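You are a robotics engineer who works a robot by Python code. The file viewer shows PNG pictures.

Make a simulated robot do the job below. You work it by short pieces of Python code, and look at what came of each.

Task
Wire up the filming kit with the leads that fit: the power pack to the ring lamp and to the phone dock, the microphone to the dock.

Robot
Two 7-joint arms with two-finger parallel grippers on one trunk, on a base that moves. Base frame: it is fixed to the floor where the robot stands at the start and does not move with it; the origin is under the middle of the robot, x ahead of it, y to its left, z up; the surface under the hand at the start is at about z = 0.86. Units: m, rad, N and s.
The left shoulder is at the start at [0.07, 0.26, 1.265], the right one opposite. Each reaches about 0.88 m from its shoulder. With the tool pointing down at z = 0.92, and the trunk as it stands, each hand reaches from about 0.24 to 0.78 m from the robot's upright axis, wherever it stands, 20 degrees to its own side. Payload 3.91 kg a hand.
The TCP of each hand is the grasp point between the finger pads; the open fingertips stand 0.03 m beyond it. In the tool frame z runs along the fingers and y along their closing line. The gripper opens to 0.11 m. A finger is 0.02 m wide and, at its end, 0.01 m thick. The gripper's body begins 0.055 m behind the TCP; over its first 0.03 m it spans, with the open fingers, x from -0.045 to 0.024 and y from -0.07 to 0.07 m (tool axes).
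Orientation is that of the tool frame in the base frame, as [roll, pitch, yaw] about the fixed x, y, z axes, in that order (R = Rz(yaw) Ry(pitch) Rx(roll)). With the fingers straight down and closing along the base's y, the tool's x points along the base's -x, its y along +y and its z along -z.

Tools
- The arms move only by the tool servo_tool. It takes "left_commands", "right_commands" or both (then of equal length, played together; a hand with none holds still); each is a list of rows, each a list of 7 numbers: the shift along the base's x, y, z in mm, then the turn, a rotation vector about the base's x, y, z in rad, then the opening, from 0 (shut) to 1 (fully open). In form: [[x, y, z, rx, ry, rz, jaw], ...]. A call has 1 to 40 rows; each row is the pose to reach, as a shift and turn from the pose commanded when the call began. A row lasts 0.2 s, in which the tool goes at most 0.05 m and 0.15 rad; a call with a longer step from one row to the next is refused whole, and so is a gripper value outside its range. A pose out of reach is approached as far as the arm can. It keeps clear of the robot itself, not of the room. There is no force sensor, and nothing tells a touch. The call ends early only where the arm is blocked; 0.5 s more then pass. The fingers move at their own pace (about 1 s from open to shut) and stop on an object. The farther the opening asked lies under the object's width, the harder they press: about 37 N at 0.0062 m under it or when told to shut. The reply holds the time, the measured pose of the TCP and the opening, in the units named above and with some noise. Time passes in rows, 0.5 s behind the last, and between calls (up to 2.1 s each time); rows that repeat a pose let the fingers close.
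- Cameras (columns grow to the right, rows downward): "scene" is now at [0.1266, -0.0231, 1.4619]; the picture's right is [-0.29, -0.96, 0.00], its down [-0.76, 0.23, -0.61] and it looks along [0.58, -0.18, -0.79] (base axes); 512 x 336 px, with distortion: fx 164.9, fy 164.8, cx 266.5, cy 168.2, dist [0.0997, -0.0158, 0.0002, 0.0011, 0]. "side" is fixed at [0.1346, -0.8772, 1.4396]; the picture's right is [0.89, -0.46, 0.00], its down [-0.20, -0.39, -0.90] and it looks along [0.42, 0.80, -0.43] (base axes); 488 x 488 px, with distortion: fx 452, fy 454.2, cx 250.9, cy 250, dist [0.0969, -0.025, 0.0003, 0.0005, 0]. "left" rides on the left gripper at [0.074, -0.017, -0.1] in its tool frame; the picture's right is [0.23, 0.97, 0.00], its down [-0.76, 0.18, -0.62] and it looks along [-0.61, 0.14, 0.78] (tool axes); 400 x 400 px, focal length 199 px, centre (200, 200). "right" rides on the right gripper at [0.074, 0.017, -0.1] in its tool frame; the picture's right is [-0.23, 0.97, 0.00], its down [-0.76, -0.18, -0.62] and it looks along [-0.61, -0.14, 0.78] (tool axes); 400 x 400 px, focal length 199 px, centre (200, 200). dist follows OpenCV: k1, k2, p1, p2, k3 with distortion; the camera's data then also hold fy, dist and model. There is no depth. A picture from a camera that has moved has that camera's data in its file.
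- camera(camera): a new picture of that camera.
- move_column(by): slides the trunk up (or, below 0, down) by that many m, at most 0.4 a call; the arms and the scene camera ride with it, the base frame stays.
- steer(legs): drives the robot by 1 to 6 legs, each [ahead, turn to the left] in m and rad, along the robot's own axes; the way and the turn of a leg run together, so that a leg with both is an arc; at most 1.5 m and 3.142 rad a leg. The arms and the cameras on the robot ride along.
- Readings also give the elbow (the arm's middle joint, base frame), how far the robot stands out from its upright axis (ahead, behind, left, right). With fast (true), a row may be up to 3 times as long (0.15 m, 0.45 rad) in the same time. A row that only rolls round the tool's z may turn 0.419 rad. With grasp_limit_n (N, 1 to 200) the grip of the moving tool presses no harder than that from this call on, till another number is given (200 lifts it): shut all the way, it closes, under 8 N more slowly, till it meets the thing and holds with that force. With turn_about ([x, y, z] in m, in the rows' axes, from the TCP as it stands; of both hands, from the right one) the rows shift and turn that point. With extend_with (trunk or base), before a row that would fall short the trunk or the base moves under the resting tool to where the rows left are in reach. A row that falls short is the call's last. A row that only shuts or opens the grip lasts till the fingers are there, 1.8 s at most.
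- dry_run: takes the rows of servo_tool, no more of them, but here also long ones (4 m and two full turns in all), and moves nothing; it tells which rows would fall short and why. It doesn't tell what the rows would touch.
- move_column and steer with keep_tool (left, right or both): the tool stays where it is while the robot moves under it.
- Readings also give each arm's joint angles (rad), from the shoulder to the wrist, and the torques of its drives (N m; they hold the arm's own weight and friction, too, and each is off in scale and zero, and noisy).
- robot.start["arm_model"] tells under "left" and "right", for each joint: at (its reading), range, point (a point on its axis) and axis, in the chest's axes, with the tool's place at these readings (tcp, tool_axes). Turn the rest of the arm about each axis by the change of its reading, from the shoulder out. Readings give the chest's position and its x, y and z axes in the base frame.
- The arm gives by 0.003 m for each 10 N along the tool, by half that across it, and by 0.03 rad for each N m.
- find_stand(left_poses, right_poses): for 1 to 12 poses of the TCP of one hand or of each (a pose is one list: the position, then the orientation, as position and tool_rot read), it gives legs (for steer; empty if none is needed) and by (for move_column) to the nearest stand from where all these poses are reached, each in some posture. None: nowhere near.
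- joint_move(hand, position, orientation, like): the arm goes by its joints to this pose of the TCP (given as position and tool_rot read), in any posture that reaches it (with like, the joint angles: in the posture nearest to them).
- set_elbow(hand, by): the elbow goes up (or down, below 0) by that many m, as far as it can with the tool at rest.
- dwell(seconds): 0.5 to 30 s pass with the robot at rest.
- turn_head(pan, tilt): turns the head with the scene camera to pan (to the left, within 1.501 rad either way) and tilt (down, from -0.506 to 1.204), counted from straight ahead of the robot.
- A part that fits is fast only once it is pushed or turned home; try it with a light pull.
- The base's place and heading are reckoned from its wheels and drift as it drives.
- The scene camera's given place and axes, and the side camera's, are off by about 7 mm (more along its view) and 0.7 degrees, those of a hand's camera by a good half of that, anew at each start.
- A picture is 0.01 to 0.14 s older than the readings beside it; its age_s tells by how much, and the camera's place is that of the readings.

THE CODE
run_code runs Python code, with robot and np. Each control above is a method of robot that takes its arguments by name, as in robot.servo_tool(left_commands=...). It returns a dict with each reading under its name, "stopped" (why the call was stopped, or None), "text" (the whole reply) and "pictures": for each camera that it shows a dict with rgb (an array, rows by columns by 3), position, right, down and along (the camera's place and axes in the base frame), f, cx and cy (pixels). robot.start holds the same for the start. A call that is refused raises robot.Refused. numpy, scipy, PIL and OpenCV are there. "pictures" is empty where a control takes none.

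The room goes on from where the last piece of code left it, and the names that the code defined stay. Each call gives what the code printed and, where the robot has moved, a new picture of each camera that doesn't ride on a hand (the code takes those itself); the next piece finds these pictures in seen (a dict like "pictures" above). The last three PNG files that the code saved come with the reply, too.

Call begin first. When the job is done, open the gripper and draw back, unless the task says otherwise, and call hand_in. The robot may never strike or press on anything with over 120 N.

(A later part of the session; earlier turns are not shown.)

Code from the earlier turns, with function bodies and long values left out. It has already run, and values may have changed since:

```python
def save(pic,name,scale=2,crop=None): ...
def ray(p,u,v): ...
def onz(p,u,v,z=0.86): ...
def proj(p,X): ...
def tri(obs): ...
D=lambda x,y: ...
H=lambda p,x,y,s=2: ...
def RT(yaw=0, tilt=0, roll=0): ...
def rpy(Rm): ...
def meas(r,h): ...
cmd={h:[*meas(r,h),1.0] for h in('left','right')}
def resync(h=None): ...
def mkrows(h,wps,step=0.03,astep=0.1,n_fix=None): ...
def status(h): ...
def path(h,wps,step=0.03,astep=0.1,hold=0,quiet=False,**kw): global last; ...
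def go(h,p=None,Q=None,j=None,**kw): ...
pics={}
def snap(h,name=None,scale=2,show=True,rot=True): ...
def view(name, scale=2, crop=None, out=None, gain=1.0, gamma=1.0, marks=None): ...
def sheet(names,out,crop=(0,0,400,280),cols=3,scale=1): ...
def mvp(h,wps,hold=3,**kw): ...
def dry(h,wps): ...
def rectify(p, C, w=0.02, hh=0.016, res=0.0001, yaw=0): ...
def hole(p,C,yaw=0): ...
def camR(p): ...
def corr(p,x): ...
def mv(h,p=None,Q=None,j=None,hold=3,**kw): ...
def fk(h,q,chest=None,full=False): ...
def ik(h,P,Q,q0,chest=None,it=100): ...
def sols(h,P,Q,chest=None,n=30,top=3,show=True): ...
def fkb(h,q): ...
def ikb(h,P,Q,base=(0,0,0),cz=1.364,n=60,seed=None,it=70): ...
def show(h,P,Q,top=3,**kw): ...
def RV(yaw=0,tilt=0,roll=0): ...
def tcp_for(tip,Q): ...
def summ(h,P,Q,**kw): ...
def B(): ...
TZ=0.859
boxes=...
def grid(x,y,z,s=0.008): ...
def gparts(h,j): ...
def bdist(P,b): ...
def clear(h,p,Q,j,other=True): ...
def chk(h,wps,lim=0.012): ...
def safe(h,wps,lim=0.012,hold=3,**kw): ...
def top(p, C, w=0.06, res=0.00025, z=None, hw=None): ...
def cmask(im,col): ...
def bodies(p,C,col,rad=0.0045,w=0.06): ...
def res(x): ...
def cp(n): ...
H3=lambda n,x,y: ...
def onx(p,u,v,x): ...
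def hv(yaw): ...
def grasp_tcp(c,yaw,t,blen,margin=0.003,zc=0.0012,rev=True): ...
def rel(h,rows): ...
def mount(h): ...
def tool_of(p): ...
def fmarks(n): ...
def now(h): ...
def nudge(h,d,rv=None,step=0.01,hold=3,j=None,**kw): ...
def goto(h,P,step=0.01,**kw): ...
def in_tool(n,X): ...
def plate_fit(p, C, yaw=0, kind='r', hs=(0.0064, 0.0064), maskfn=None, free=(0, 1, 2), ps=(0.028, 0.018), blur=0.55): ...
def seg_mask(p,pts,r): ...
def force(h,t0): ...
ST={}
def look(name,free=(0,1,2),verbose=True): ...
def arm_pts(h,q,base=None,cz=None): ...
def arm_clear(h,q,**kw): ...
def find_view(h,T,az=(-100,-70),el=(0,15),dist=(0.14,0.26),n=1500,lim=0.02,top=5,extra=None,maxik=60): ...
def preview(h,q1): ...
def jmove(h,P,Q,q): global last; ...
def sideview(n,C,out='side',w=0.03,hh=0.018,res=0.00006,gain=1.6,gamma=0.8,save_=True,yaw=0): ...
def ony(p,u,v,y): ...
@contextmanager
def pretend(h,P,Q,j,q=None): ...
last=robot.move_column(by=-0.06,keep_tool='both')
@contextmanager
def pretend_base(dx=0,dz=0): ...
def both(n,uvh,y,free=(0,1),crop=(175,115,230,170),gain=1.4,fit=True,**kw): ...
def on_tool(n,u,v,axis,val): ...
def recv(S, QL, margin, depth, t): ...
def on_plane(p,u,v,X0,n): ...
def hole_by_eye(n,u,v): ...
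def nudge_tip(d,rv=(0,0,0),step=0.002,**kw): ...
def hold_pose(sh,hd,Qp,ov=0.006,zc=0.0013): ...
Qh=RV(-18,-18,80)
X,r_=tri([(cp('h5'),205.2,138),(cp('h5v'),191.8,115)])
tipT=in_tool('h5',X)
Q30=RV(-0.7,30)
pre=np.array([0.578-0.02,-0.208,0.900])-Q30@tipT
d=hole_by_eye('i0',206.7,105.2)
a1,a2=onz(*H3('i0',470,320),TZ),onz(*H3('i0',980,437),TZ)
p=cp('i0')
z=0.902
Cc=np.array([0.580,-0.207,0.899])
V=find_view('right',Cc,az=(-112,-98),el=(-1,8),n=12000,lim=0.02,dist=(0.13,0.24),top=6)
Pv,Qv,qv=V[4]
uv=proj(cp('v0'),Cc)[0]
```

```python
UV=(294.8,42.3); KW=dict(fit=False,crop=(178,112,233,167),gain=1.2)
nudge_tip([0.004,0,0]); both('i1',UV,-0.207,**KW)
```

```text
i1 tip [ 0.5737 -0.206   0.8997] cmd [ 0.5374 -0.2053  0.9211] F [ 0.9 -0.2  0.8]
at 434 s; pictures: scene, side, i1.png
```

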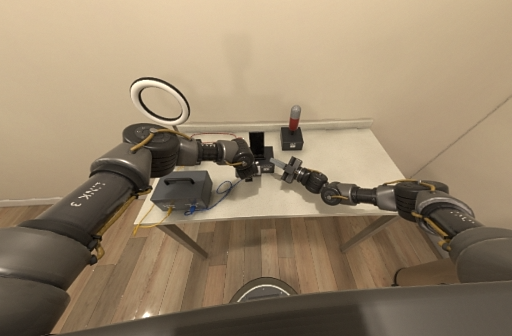

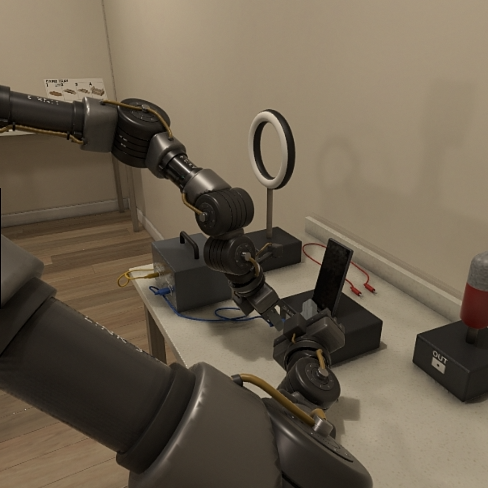

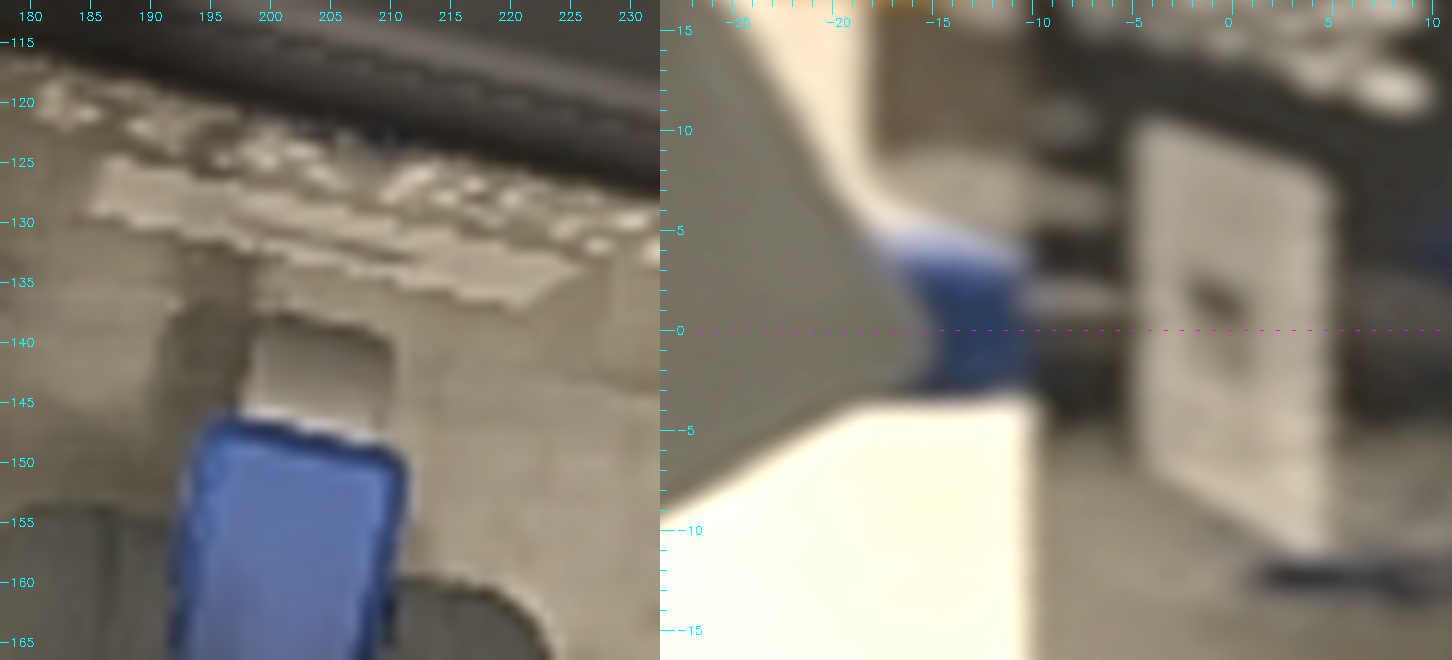

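```python
nudge_tip([0.003,0.001,-0.0005]); both('i2',UV,-0.207,**KW)
```

```text
i2 tip [ 0.5772 -0.2055  0.8989] cmd [ 0.5404 -0.2043  0.9206] F [ 1.1 -0.3  0.9]
at 435 s; pictures: scene, side, i2.png
```

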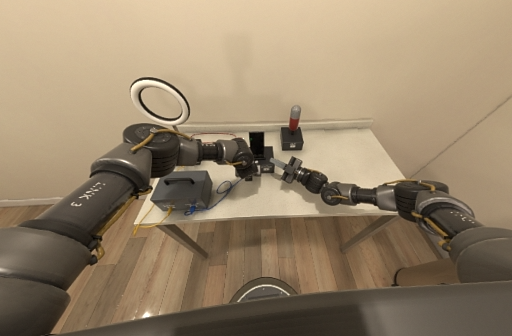

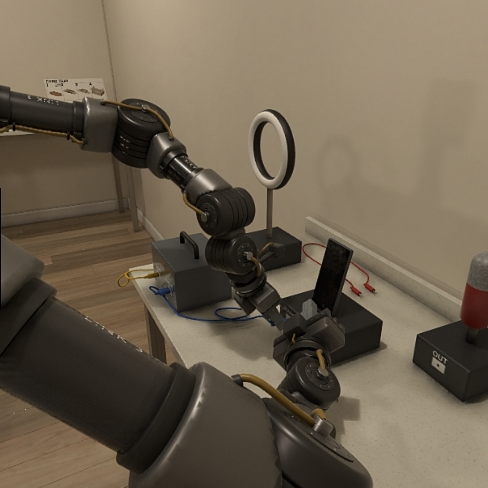

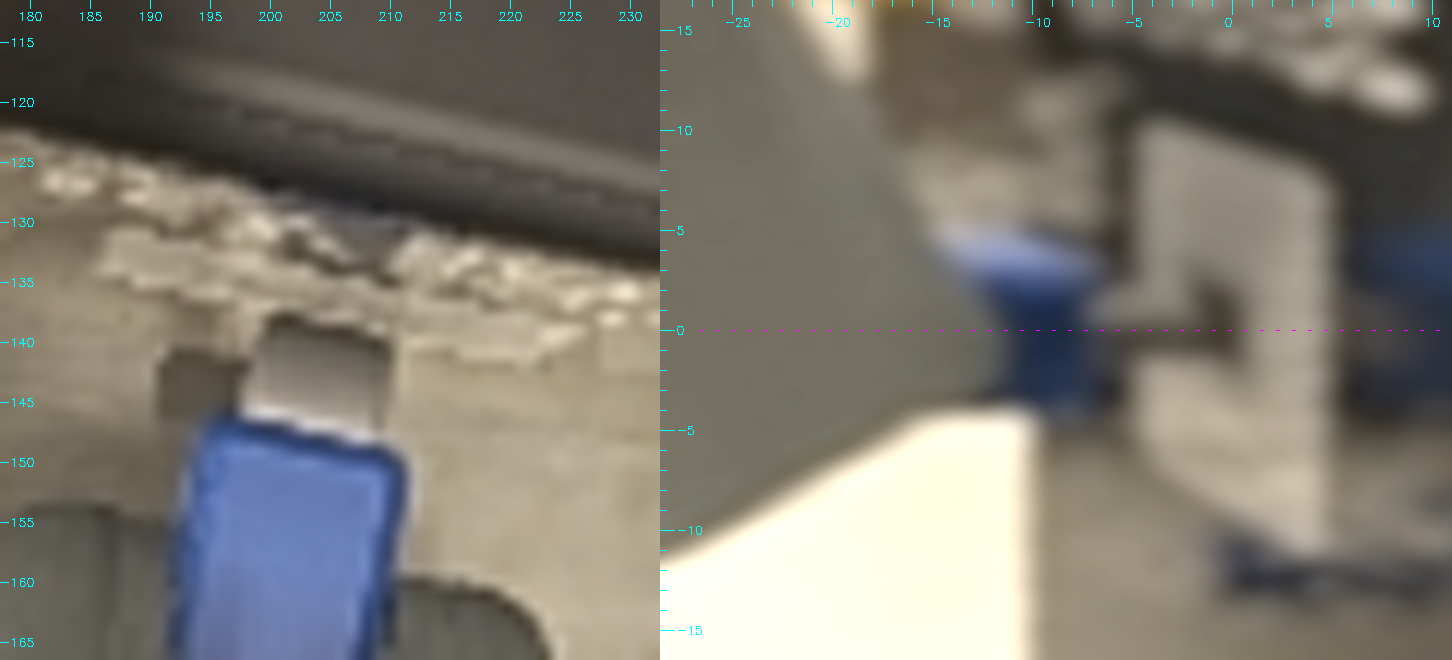

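```python
ST['t0']=np.array(last['left_joint torques'])
nudge_tip([0.0035,-0.0001,-0.0002],step=0.001); both('i3',UV,-0.207,**KW)
nudge_tip([0.003,0,0],step=0.001); both('i4',UV,-0.207,**KW)
```

```text
i3 tip [ 0.5797 -0.2062  0.8988] cmd [ 0.5439 -0.2044  0.9204] F [ 3.2  0.6 -3.4]
i4 tip [ 0.58   -0.205   0.9002] cmd [ 0.5469 -0.2044  0.9204] F [ 6.7  0.4 -3.8]
at 438 s; pictures: scene, side, i3.png, i4.png
```

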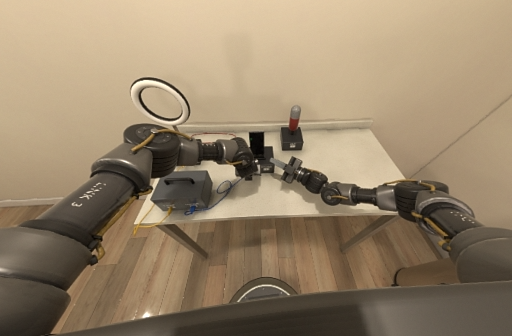

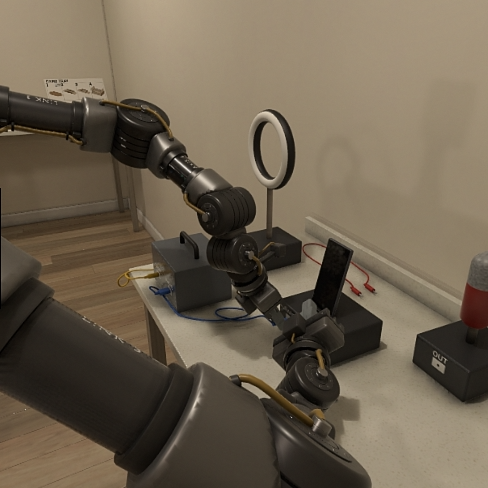

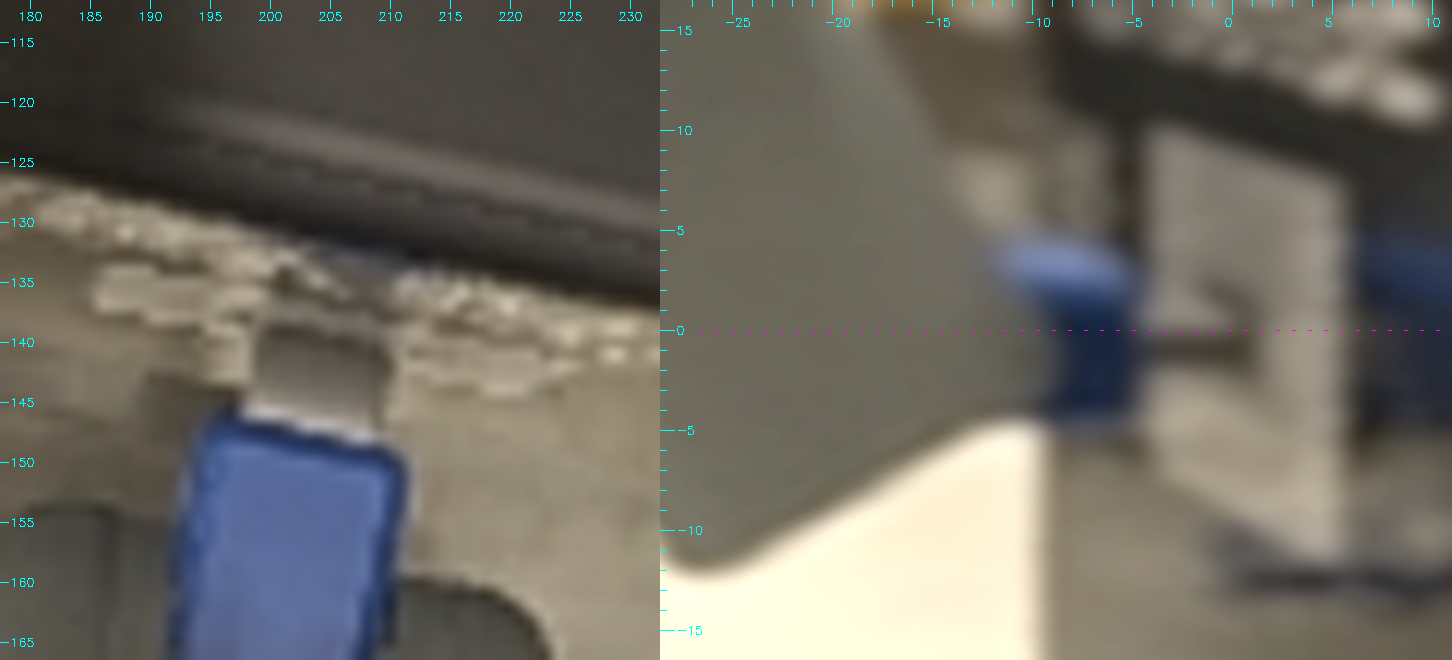

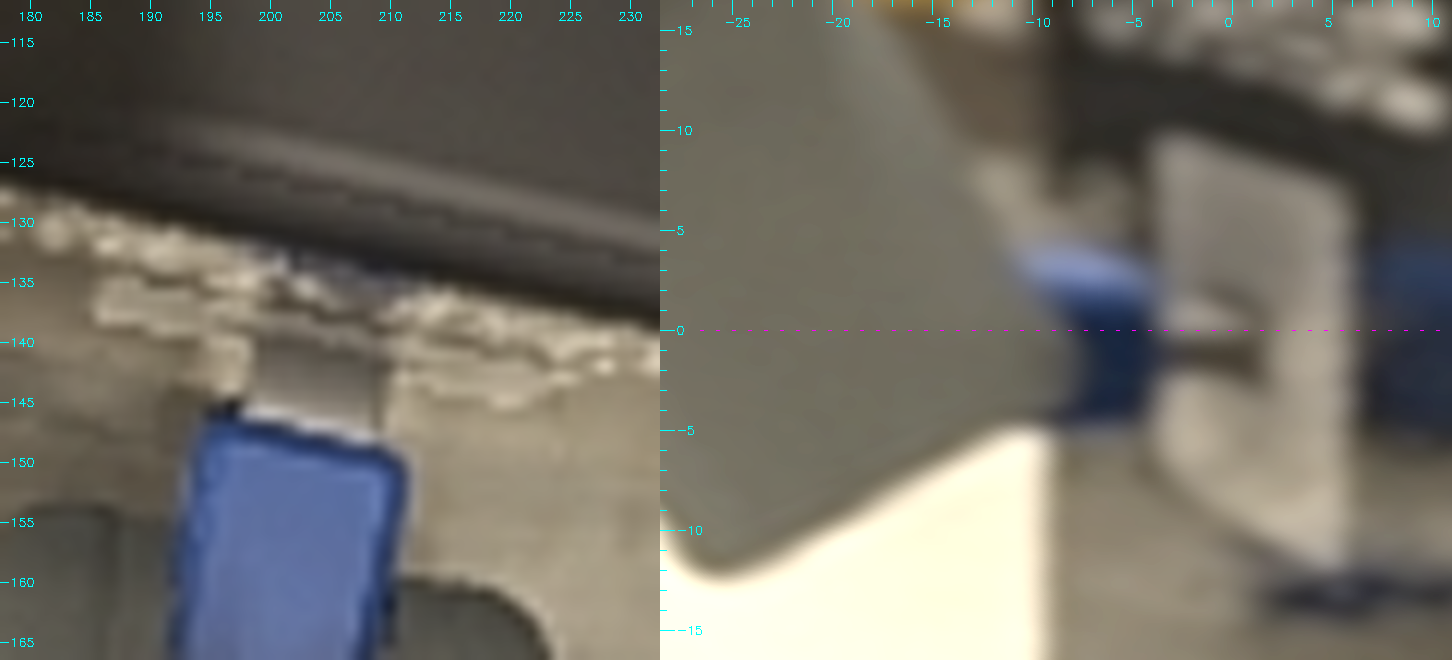

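```python
nudge_tip([0.002,0,0],step=0.001); both('i5',UV,-0.207,**KW)
nudge_tip([0.002,0,0],step=0.001); both('i6',UV,-0.207,**KW)
```

```text
i5 tip [ 0.5817 -0.206   0.8975] cmd [ 0.5489 -0.2044  0.9204] F [ 9.  -0.1 -4. ]
i6 tip [ 0.5827 -0.2051  0.8983] cmd [ 0.5509 -0.2044  0.9204] F [11.7 -0.5 -2.3]
at 440 s; pictures: scene, side, i5.png, i6.png
```

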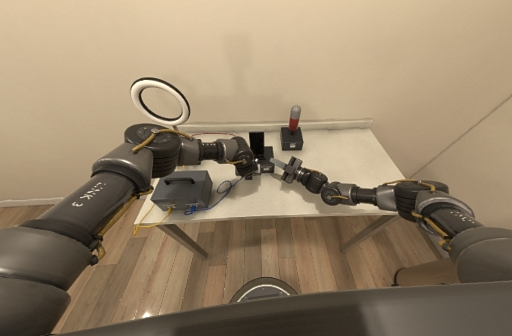

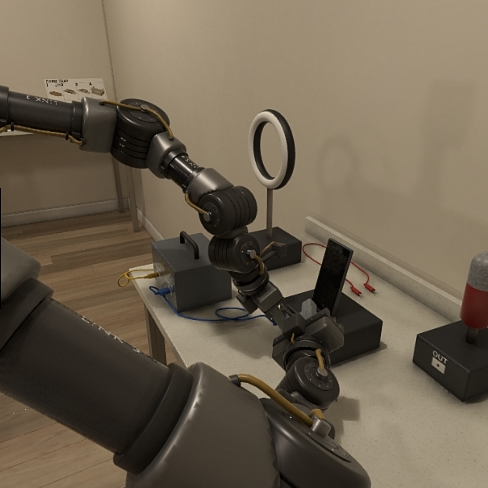

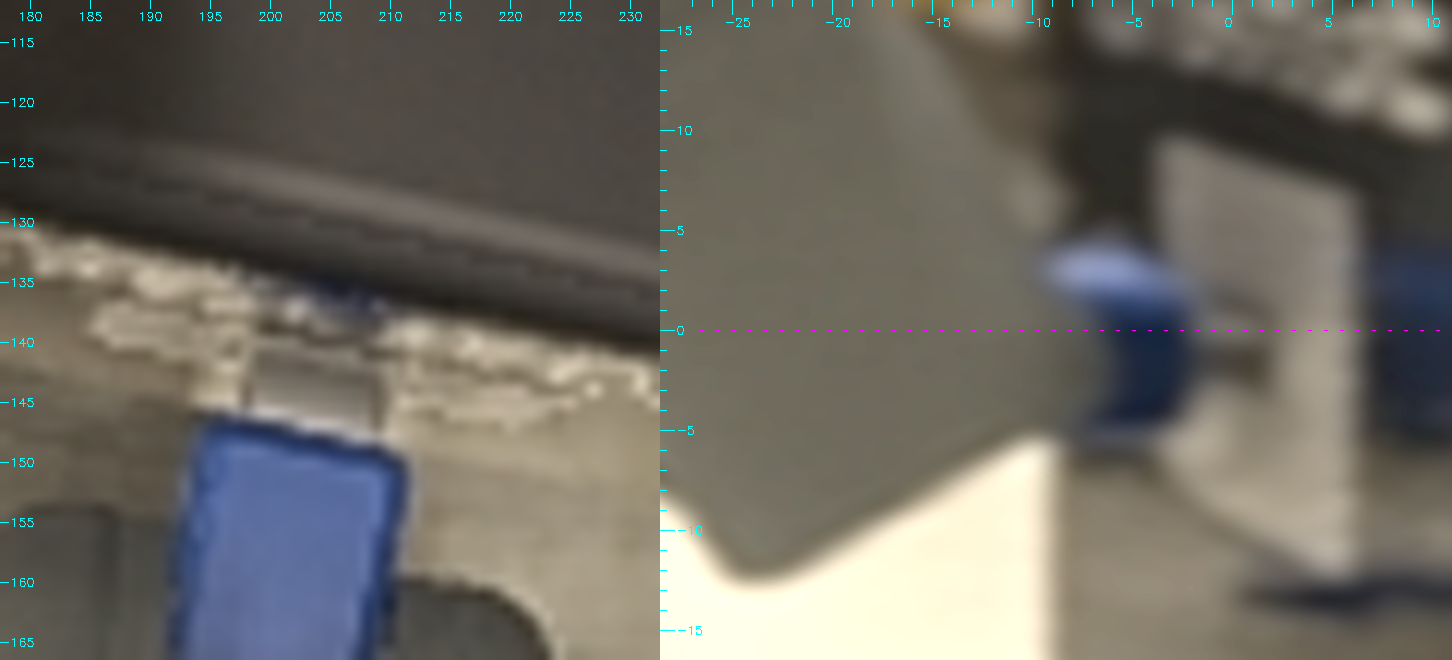

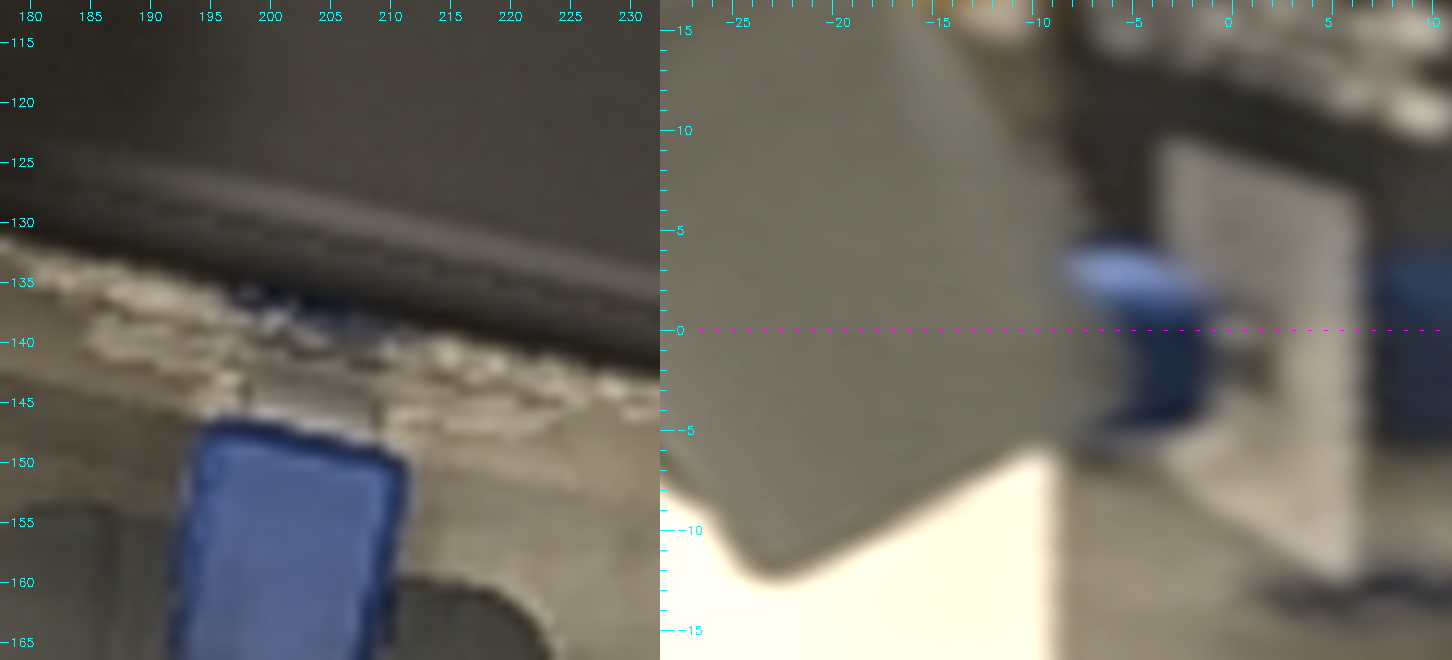

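```python
nudge_tip([0.002,0,0],step=0.001); both('i7',UV,-0.207,**KW)
print(cmd['left'][0])
```

```text
i7 tip [ 0.5852 -0.2065  0.8992] cmd [ 0.5529 -0.2044  0.9204] F [ 9.6  0.3 -3.3]
[ 0.5529 -0.2044  0.9204]
at 441 s; pictures: scene, side, i7.png
```

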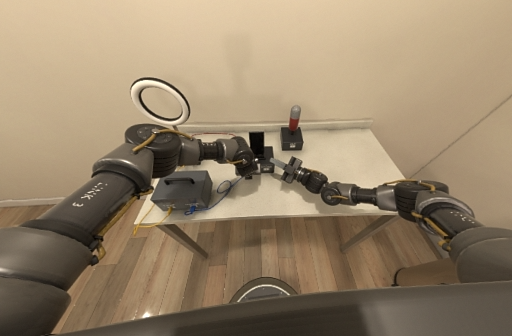

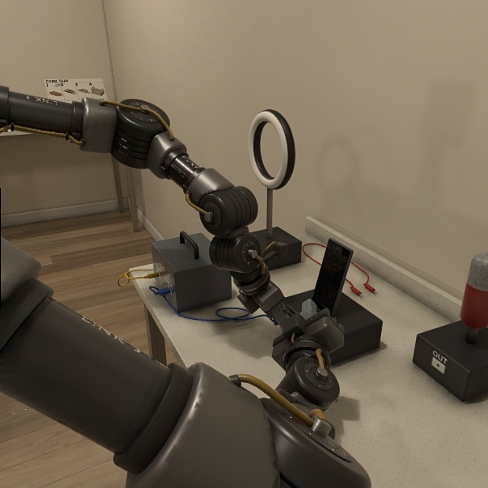

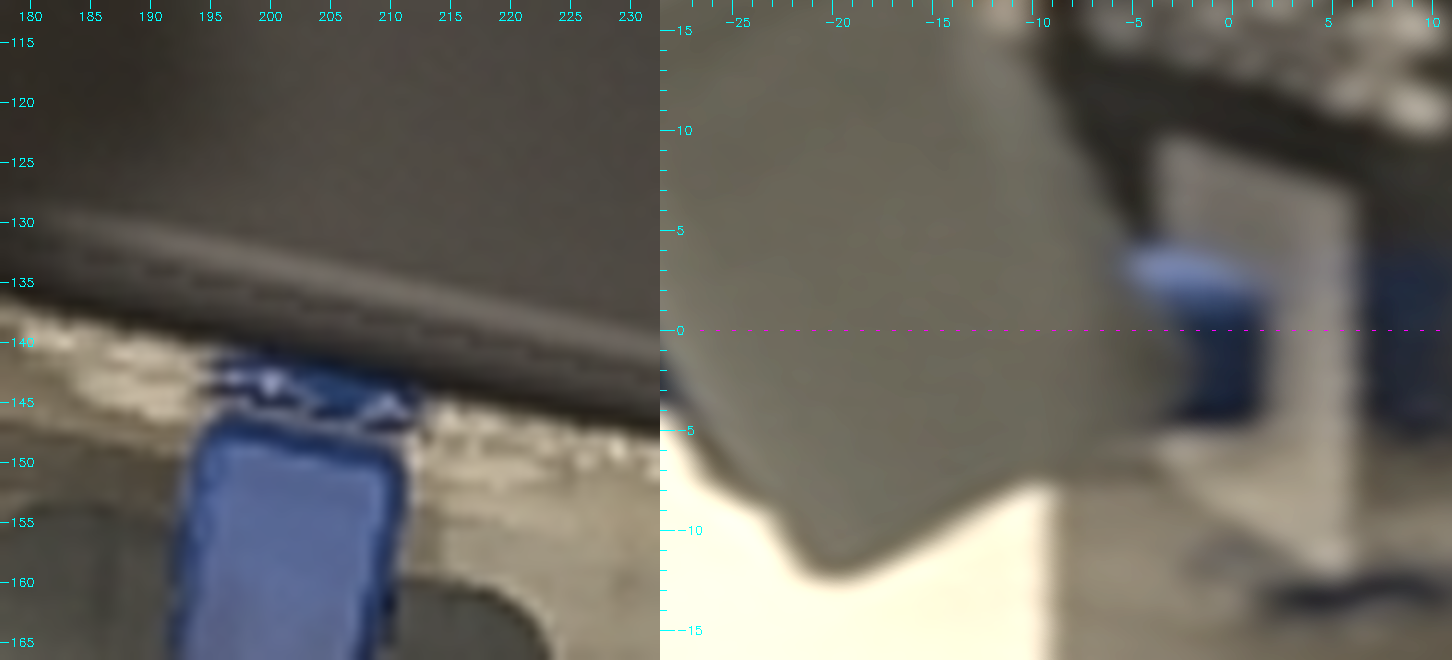

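```python
nudge_tip([-0.0045,0,0],step=0.0015); print(force('left',ST['t0']), cmd['left'][0])
nudge_tip([-0.002,0,0],step=0.001); both('i8',UV,-0.207,**KW)
```

```text
[-0.6329  0.4741 -2.1817] [ 0.5484 -0.2044  0.9204]
i8 tip [ 0.5856 -0.2052  0.8987] cmd [ 0.5464 -0.2044  0.9204] F [-4.1  1.  -1.3]
at 443 s; pictures: scene, side, i8.png
```

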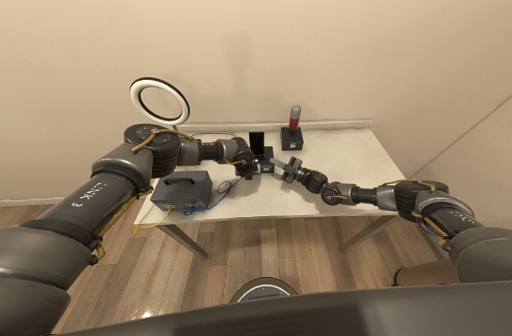

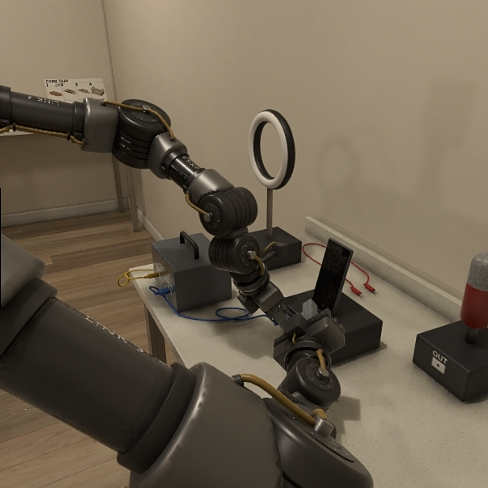

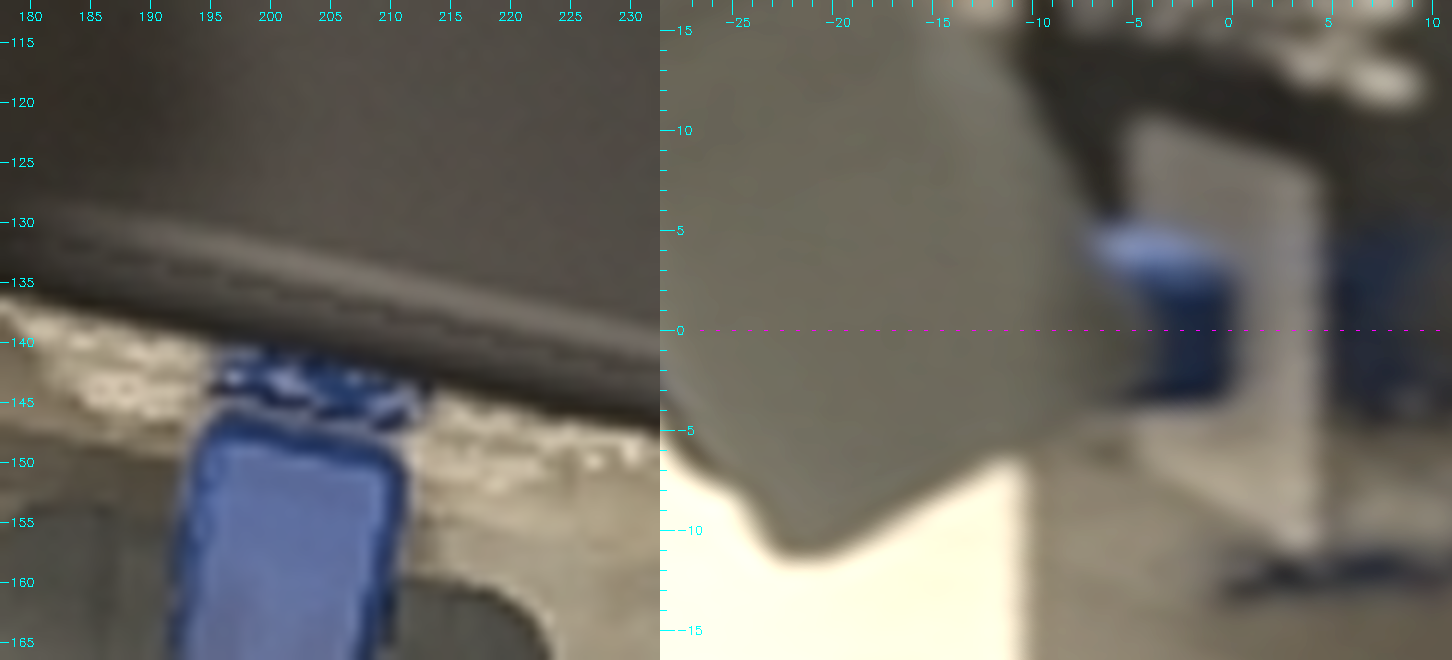

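```python
nudge_tip([0.005,0,0],step=0.0015); print(force('left',ST['t0']))
nudge_tip([-0.0026,0,0],step=0.0015); print(force('left',ST['t0']))
go('left',None,None,0.25,hold=2,quiet=True)
nudge('left',[-0.01,0,0.045])
snap('left','i9l'); snap('right','i9r')
sheet(['i9l','i9r'],'i9.png',None,2,2)
```

```text
[ 6.8797 -1.278  -1.8341]
[-0.6512  0.2971  0.2445]
Traceback (most recent call last):
  File "code119", line 6, in <module>
    sheet(['i9l','i9r'],'i9.png',None,2,2)
    ~~~~~^^^^^^^^^^^^^^^^^^^^^^^^^^^^^^^^^
  File "code9", line 8, in sheet
    ims=[pics[n]['rgb'][crop[1]:crop[3],crop[0]:crop[2]].copy() for n in names]
                        ~~~~^^^
TypeError: 'NoneType' object is not subscriptable
at 449 s; pictures: scene, side, i9l.png, i9r.png
```

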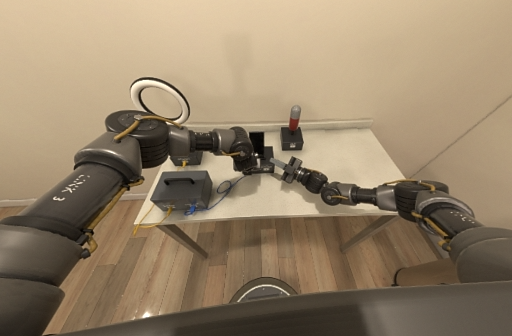

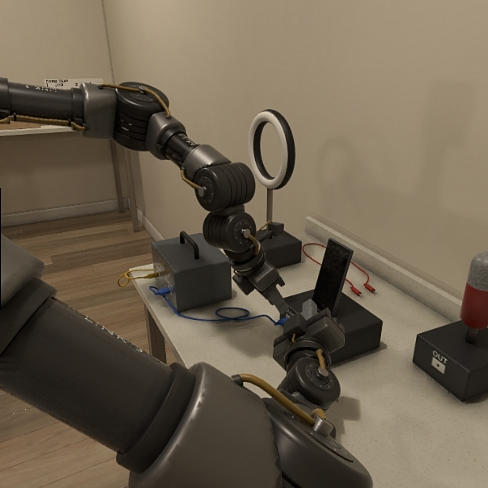

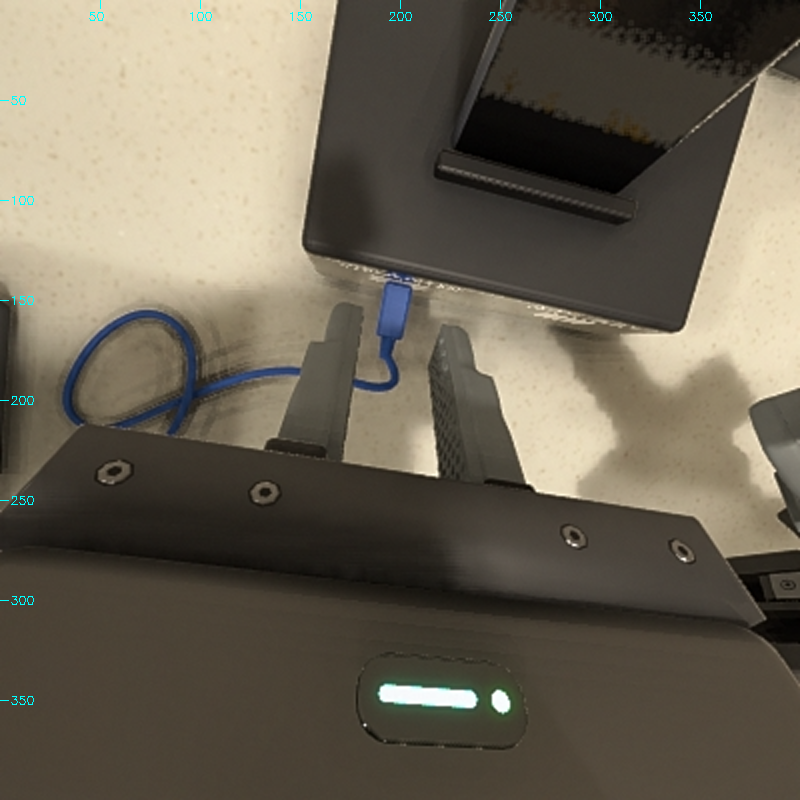

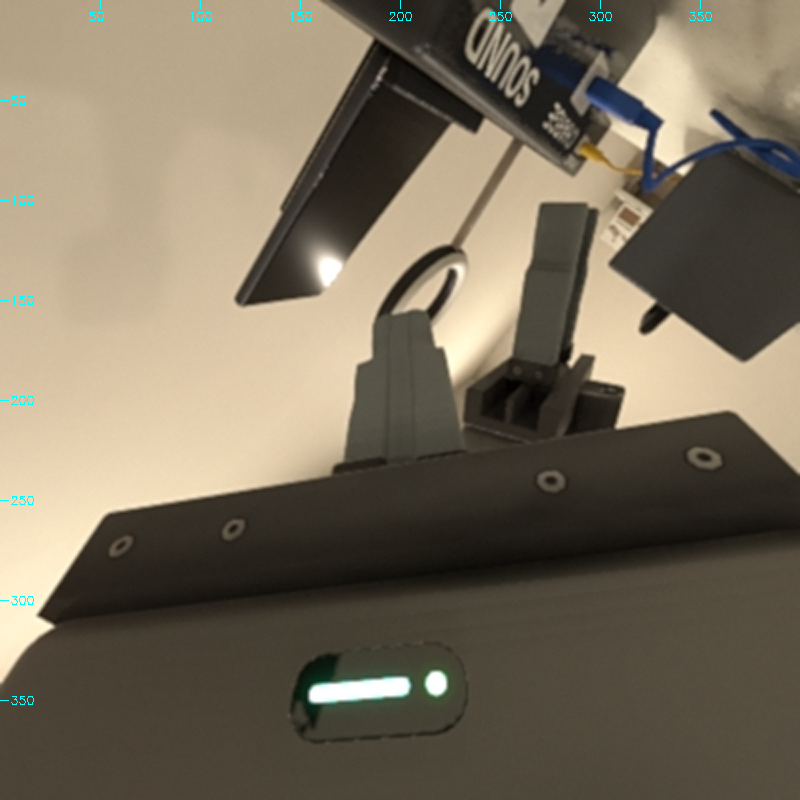

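```python
safe('right',[(Pv+np.array([0,-0.03,0.03]),Qv),([0.48,-0.45,1.05],Qv)])
import inspect
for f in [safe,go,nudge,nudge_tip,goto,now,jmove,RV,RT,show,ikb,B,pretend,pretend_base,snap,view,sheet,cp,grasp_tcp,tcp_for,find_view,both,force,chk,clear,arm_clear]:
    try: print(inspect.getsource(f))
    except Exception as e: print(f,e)
print(boxes)
```

```text
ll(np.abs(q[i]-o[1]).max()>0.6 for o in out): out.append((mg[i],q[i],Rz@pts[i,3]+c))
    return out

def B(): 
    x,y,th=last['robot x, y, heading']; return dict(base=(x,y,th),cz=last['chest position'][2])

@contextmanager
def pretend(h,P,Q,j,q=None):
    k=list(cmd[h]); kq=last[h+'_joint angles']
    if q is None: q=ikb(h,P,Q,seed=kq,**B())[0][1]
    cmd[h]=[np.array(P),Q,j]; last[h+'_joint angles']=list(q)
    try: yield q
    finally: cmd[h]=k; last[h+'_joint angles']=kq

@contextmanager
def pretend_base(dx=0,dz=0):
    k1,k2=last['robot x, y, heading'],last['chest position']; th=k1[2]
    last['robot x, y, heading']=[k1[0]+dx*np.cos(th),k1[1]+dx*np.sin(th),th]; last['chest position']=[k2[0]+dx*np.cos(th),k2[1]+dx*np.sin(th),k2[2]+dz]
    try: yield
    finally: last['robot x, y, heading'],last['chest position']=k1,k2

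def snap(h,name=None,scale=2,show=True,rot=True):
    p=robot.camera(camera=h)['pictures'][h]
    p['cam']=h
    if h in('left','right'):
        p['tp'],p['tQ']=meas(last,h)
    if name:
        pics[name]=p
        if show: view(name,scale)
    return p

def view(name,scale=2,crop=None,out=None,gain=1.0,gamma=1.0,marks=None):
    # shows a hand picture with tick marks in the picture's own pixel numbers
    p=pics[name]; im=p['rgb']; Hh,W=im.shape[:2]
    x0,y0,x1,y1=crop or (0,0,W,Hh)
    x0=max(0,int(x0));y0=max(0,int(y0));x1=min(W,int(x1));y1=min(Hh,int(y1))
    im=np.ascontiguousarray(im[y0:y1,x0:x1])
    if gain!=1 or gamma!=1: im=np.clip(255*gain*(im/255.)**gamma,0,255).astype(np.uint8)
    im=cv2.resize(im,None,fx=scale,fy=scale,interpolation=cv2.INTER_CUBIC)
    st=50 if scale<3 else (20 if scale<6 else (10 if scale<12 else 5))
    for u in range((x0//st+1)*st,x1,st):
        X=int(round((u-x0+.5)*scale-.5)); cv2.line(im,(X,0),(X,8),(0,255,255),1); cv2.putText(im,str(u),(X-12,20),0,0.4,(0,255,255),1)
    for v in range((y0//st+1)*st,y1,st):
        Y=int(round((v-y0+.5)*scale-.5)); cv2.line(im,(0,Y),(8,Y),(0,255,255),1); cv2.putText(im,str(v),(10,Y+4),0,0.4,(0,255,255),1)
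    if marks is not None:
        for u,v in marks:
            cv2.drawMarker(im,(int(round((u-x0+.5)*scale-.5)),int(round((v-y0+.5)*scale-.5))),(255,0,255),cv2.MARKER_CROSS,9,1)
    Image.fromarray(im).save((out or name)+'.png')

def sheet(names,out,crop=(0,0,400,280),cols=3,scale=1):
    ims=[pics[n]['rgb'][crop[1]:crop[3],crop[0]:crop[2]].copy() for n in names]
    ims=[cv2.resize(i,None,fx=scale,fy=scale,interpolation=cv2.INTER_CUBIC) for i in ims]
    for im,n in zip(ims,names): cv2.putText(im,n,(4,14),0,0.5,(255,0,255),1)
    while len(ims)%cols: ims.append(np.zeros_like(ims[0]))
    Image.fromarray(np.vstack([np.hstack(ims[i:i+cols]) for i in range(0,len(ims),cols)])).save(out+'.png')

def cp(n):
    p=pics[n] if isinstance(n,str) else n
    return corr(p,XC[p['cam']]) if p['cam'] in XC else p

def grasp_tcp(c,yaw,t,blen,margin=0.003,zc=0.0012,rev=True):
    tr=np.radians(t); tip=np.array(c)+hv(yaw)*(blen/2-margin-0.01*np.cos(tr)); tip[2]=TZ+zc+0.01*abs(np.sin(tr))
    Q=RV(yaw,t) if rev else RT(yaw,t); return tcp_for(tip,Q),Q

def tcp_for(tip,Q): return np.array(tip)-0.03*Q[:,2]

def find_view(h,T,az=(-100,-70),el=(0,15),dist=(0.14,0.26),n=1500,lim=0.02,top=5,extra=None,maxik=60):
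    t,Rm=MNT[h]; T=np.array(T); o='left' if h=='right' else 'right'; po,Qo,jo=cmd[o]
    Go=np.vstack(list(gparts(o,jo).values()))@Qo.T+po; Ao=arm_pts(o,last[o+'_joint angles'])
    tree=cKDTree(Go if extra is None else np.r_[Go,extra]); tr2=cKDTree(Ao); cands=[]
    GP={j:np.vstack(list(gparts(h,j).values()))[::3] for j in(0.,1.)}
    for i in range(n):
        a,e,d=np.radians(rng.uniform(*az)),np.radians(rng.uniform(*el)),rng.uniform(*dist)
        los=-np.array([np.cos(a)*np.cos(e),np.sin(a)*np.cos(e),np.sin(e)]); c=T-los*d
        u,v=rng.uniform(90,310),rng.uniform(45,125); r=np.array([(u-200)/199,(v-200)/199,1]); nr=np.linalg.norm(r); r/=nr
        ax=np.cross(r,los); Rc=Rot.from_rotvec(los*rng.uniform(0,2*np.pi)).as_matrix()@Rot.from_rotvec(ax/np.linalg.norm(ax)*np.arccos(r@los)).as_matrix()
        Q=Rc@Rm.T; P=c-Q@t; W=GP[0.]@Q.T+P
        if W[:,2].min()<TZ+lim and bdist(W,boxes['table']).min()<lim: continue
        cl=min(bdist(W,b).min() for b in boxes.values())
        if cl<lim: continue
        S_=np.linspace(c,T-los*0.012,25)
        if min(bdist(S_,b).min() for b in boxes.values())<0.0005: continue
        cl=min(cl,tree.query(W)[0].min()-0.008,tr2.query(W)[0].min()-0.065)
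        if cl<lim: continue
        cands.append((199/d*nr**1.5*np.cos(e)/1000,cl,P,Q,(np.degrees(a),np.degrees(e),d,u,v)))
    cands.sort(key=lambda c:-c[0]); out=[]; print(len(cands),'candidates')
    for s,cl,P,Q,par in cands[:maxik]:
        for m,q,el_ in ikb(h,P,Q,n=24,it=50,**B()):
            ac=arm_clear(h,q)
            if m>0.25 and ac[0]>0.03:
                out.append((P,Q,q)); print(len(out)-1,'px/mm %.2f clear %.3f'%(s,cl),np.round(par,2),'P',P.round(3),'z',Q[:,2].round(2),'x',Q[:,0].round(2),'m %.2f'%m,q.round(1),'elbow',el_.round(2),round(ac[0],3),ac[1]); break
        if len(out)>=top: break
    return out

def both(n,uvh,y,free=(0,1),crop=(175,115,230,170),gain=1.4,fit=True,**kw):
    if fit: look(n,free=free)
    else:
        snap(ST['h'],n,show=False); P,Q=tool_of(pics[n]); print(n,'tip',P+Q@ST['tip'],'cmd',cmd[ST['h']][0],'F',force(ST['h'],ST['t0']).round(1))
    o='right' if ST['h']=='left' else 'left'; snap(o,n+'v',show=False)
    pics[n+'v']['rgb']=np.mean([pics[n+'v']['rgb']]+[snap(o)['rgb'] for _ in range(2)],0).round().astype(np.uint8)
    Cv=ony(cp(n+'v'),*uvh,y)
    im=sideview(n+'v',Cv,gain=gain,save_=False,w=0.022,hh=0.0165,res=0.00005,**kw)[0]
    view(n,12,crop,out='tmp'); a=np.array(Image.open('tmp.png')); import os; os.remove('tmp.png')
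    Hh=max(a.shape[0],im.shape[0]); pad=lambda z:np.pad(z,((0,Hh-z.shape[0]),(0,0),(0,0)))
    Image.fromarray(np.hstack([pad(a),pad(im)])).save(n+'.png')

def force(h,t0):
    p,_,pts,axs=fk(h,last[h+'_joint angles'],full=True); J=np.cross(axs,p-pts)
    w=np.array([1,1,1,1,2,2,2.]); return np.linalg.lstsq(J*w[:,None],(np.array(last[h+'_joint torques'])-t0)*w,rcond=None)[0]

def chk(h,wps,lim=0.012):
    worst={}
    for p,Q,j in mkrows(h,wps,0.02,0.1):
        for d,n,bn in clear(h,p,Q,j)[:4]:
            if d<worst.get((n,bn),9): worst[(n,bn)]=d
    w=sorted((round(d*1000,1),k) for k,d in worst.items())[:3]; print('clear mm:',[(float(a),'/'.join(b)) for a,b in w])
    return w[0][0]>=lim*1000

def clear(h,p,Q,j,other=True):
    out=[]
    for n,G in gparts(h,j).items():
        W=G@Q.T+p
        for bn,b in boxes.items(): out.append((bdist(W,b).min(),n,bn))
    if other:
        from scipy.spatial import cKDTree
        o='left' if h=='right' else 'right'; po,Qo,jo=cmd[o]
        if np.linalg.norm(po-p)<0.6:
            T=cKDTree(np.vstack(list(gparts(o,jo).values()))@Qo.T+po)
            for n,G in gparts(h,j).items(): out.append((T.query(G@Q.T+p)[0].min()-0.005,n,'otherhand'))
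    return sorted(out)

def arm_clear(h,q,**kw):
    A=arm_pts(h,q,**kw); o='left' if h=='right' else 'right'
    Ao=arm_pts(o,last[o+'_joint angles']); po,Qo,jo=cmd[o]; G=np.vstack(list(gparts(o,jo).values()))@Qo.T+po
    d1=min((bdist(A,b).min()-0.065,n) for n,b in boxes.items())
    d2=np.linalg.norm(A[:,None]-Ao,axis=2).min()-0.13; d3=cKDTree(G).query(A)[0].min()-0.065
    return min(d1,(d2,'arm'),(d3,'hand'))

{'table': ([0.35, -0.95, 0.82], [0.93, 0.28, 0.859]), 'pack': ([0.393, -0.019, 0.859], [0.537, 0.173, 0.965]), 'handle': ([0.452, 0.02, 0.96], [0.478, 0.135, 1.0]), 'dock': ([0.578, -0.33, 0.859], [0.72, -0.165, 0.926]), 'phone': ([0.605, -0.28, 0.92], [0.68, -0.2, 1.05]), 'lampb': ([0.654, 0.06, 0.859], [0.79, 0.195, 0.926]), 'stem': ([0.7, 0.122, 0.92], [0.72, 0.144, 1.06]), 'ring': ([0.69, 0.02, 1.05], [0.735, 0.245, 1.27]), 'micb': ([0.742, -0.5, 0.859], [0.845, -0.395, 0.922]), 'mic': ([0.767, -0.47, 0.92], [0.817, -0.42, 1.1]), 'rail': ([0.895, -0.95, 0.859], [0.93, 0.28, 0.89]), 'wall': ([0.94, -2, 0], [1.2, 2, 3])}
at 451 s; pictures: scene, side
```

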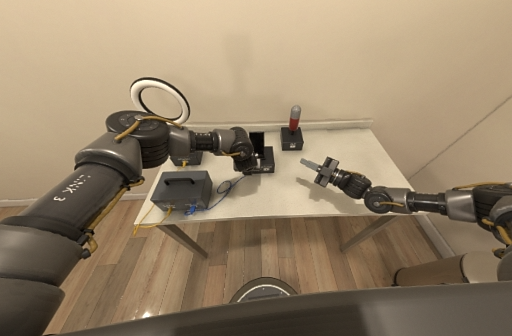

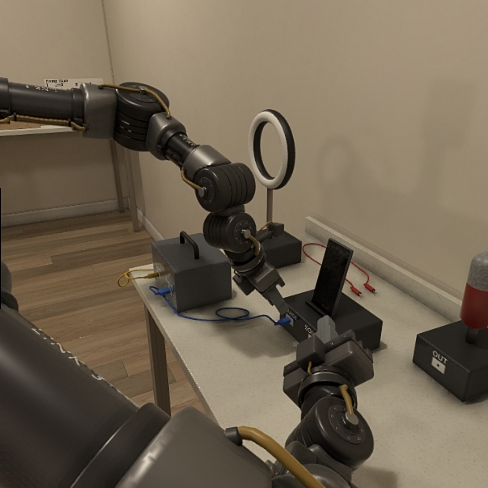

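```python
sheet(['p0','p1','p2','p3','c0','c2','c3','c4','c5','t1','t2','hl'],'old1',(0,0,400,280),4,1) if all(pics[n]['rgb'].shape[:2]==(400,400) for n in ['p0','p1','p2','p3','c0','c2','c3','c4','c5','t1','t2','hl']) else print([(n,pics[n]['rgb'].shape) for n in pics][:20])
print([(n,pics[n]['cam'],np.round(pics[n]['position'],2).tolist()) for n in ['p0','p1','p2','p3','c0','c2','c3','c4','c5','t1','t2','hl','hr','b0','b1','b2','b3','y0']])
sheet(['hr','b0','b1','b2','b3','y0'],'old2',(0,0,400,280),3,1)
```

```text
[('p0', (400, 400, 3)), ('p1', (400, 400, 3)), ('p2', (400, 400, 3)), ('p3', (400, 400, 3)), ('c0', (400, 400, 3)), ('c2', (400, 400, 3)), ('c3', (400, 400, 3)), ('c4', (400, 400, 3)), ('c5', (400, 400, 3)), ('t1', (400, 400, 3)), ('t2', (400, 400, 3)), ('hl', (336, 512, 3)), ('hr', (336, 512, 3)), ('b0', (400, 400, 3)), ('b1', (400, 400, 3)), ('y0', (400, 400, 3)), ('oops', (400, 400, 3)), ('k0', (400, 400, 3)), ('k1', (400, 400, 3)), ('k2', (400, 400, 3))]
[('p0', 'left', [0.24, 0.07, 1.19]), ('p1', 'left', [0.21, 0.07, 1.0]), ('p2', 'left', [0.26, 0.03, 0.99]), ('p3', 'left', [0.26, 0.11, 0.99]), ('c0', 'left', [0.23, 0.07, 1.01]), ('c2', 'left', [0.23, 0.11, 1.03]), ('c3', 'left', [0.23, 0.03, 1.01]), ('c4', 'left', [0.25, -0.01, 1.01]), ('c5', 'left', [0.26, 0.06, 1.1]), ('t1', 'left', [0.31, 0.14, 1.26]), ('t2', 'right', [0.34, -0.54, 1.25]), ('hl', 'scene', [0.06, 0.09, 1.57]), ('hr', 'scene', [0.06, -0.09, 1.57]), ('b0', 'left', [0.46, -0.11, 1.06]), ('b1', 'left', [0.37, -0.2, 0.94]), ('b2', 'left', [0.49, -0.11, 1.06]), ('b3', 'left', [0.44, -0.24, 1.07]), ('y0', 'left', [0.5, -0.34, 1.05])]
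at 451 s; pictures: old2.png
```

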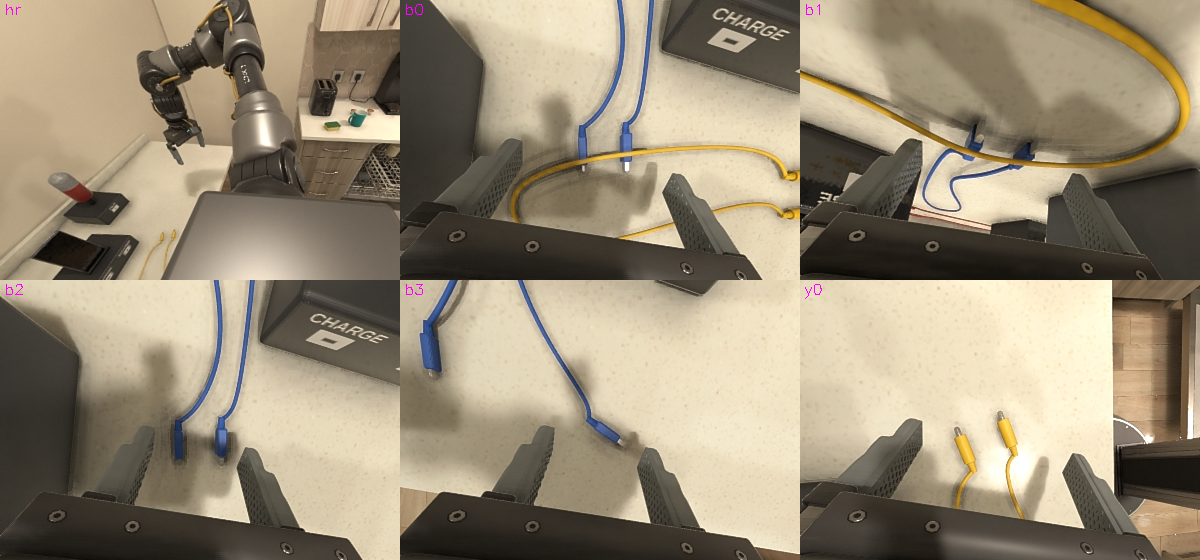

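```python
save(pics['y0'],'y0.png',2)
print(pics['y0']['position'])
poses={'pickB':(np.array([0.86,-0.14,0.892]),RV(-100,0,0)),'pickBr':(np.array([0.86,-0.14,0.892]),RV(-100,0,12)),
 'mic':(np.array([0.722,-0.45,0.918]),RV(0,35)),'stage':(np.array([0.58,-0.48,0.892]),RV(0,35)),'stage0':(np.array([0.58,-0.48,0.892]),RV(0,0)),'snd':(np.array([0.545,-0.293,0.92]),RV(0,30))}
print(RV(-100,0,12)[:,2])
for base in [(0.10,-0.25,0),(0.10,-0.40,0),(0.15,-0.40,0),(0.15,-0.45,0),(0.12,-0.50,0),(0.12,-0.35,-0.3),(0.15,-0.35,-0.4)]:
  for cz in (1.36,1.28):
    o=[]
    for k,(P,Q) in poses.items():
        r=ikb('left',P,Q,base=base,cz=cz,n=30,it=55); o.append('%s %s'%(k,'%.2f'%r[0][0] if r else '--'))
    print(base,cz,o)
```

```text
[ 0.4955 -0.3362  1.0532]
[ 0.2048 -0.0361 -0.9781]
(0.1, -0.25, 0) 1.36 ['pickB --', 'pickBr --', 'mic --', 'stage --', 'stage0 --', 'snd 0.33']
(0.1, -0.25, 0) 1.28 ['pickB --', 'pickBr --', 'mic --', 'stage --', 'stage0 --', 'snd 0.11']
(0.1, -0.4, 0) 1.36 ['pickB --', 'pickBr --', 'mic 0.33', 'stage 0.38', 'stage0 0.11', 'snd 0.40']
(0.1, -0.4, 0) 1.28 ['pickB --', 'pickBr 0.43', 'mic 0.29', 'stage 0.29', 'stage0 0.13', 'snd 0.26']
(0.15, -0.4, 0) 1.36 ['pickB --', 'pickBr 0.41', 'mic 0.38', 'stage 0.39', 'stage0 0.14', 'snd 0.35']
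(0.15, -0.4, 0) 1.28 ['pickB 0.43', 'pickBr 0.51', 'mic 0.33', 'stage 0.19', 'stage0 0.14', 'snd 0.17']
(0.15, -0.45, 0) 1.36 ['pickB --', 'pickBr 0.51', 'mic 0.49', 'stage 0.40', 'stage0 0.27', 'snd 0.33']
(0.15, -0.45, 0) 1.28 ['pickB 0.42', 'pickBr 0.55', 'mic 0.38', 'stage 0.19', 'stage0 0.26', 'snd 0.13']
(0.12, -0.5, 0) 1.36 ['pickB --', 'pickBr --', 'mic 0.56', 'stage 0.48', 'stage0 0.38', 'snd 0.36']
(0.12, -0.5, 0) 1.28 ['pickB --', 'pickBr 0.57', 'mic 0.44', 'stage 0.25', 'stage0 0.38', 'snd 0.17']
(0.12, -0.35, -0.3) 1.36 ['pickB 0.52', 'pickBr 0.56', 'mic 0.55', 'stage 0.33', 'stage0 0.34', 'snd 0.26']
(0.12, -0.35, -0.3) 1.28 ['pickB 0.36', 'pickBr 0.48', 'mic 0.32', 'stage 0.12', 'stage0 0.36', 'snd 0.08']
(0.15, -0.35, -0.4) 1.36 ['pickB 0.47', 'pickBr 0.53', 'mic 0.42', 'stage 0.23', 'stage0 0.41', 'snd 0.20']
(0.15, -0.35, -0.4) 1.28 ['pickB 0.42', 'pickBr 0.51', 'mic 0.25', 'stage 0.05', 'stage0 0.43', 'snd 0.00']
at 451 s; pictures: y0.png
```

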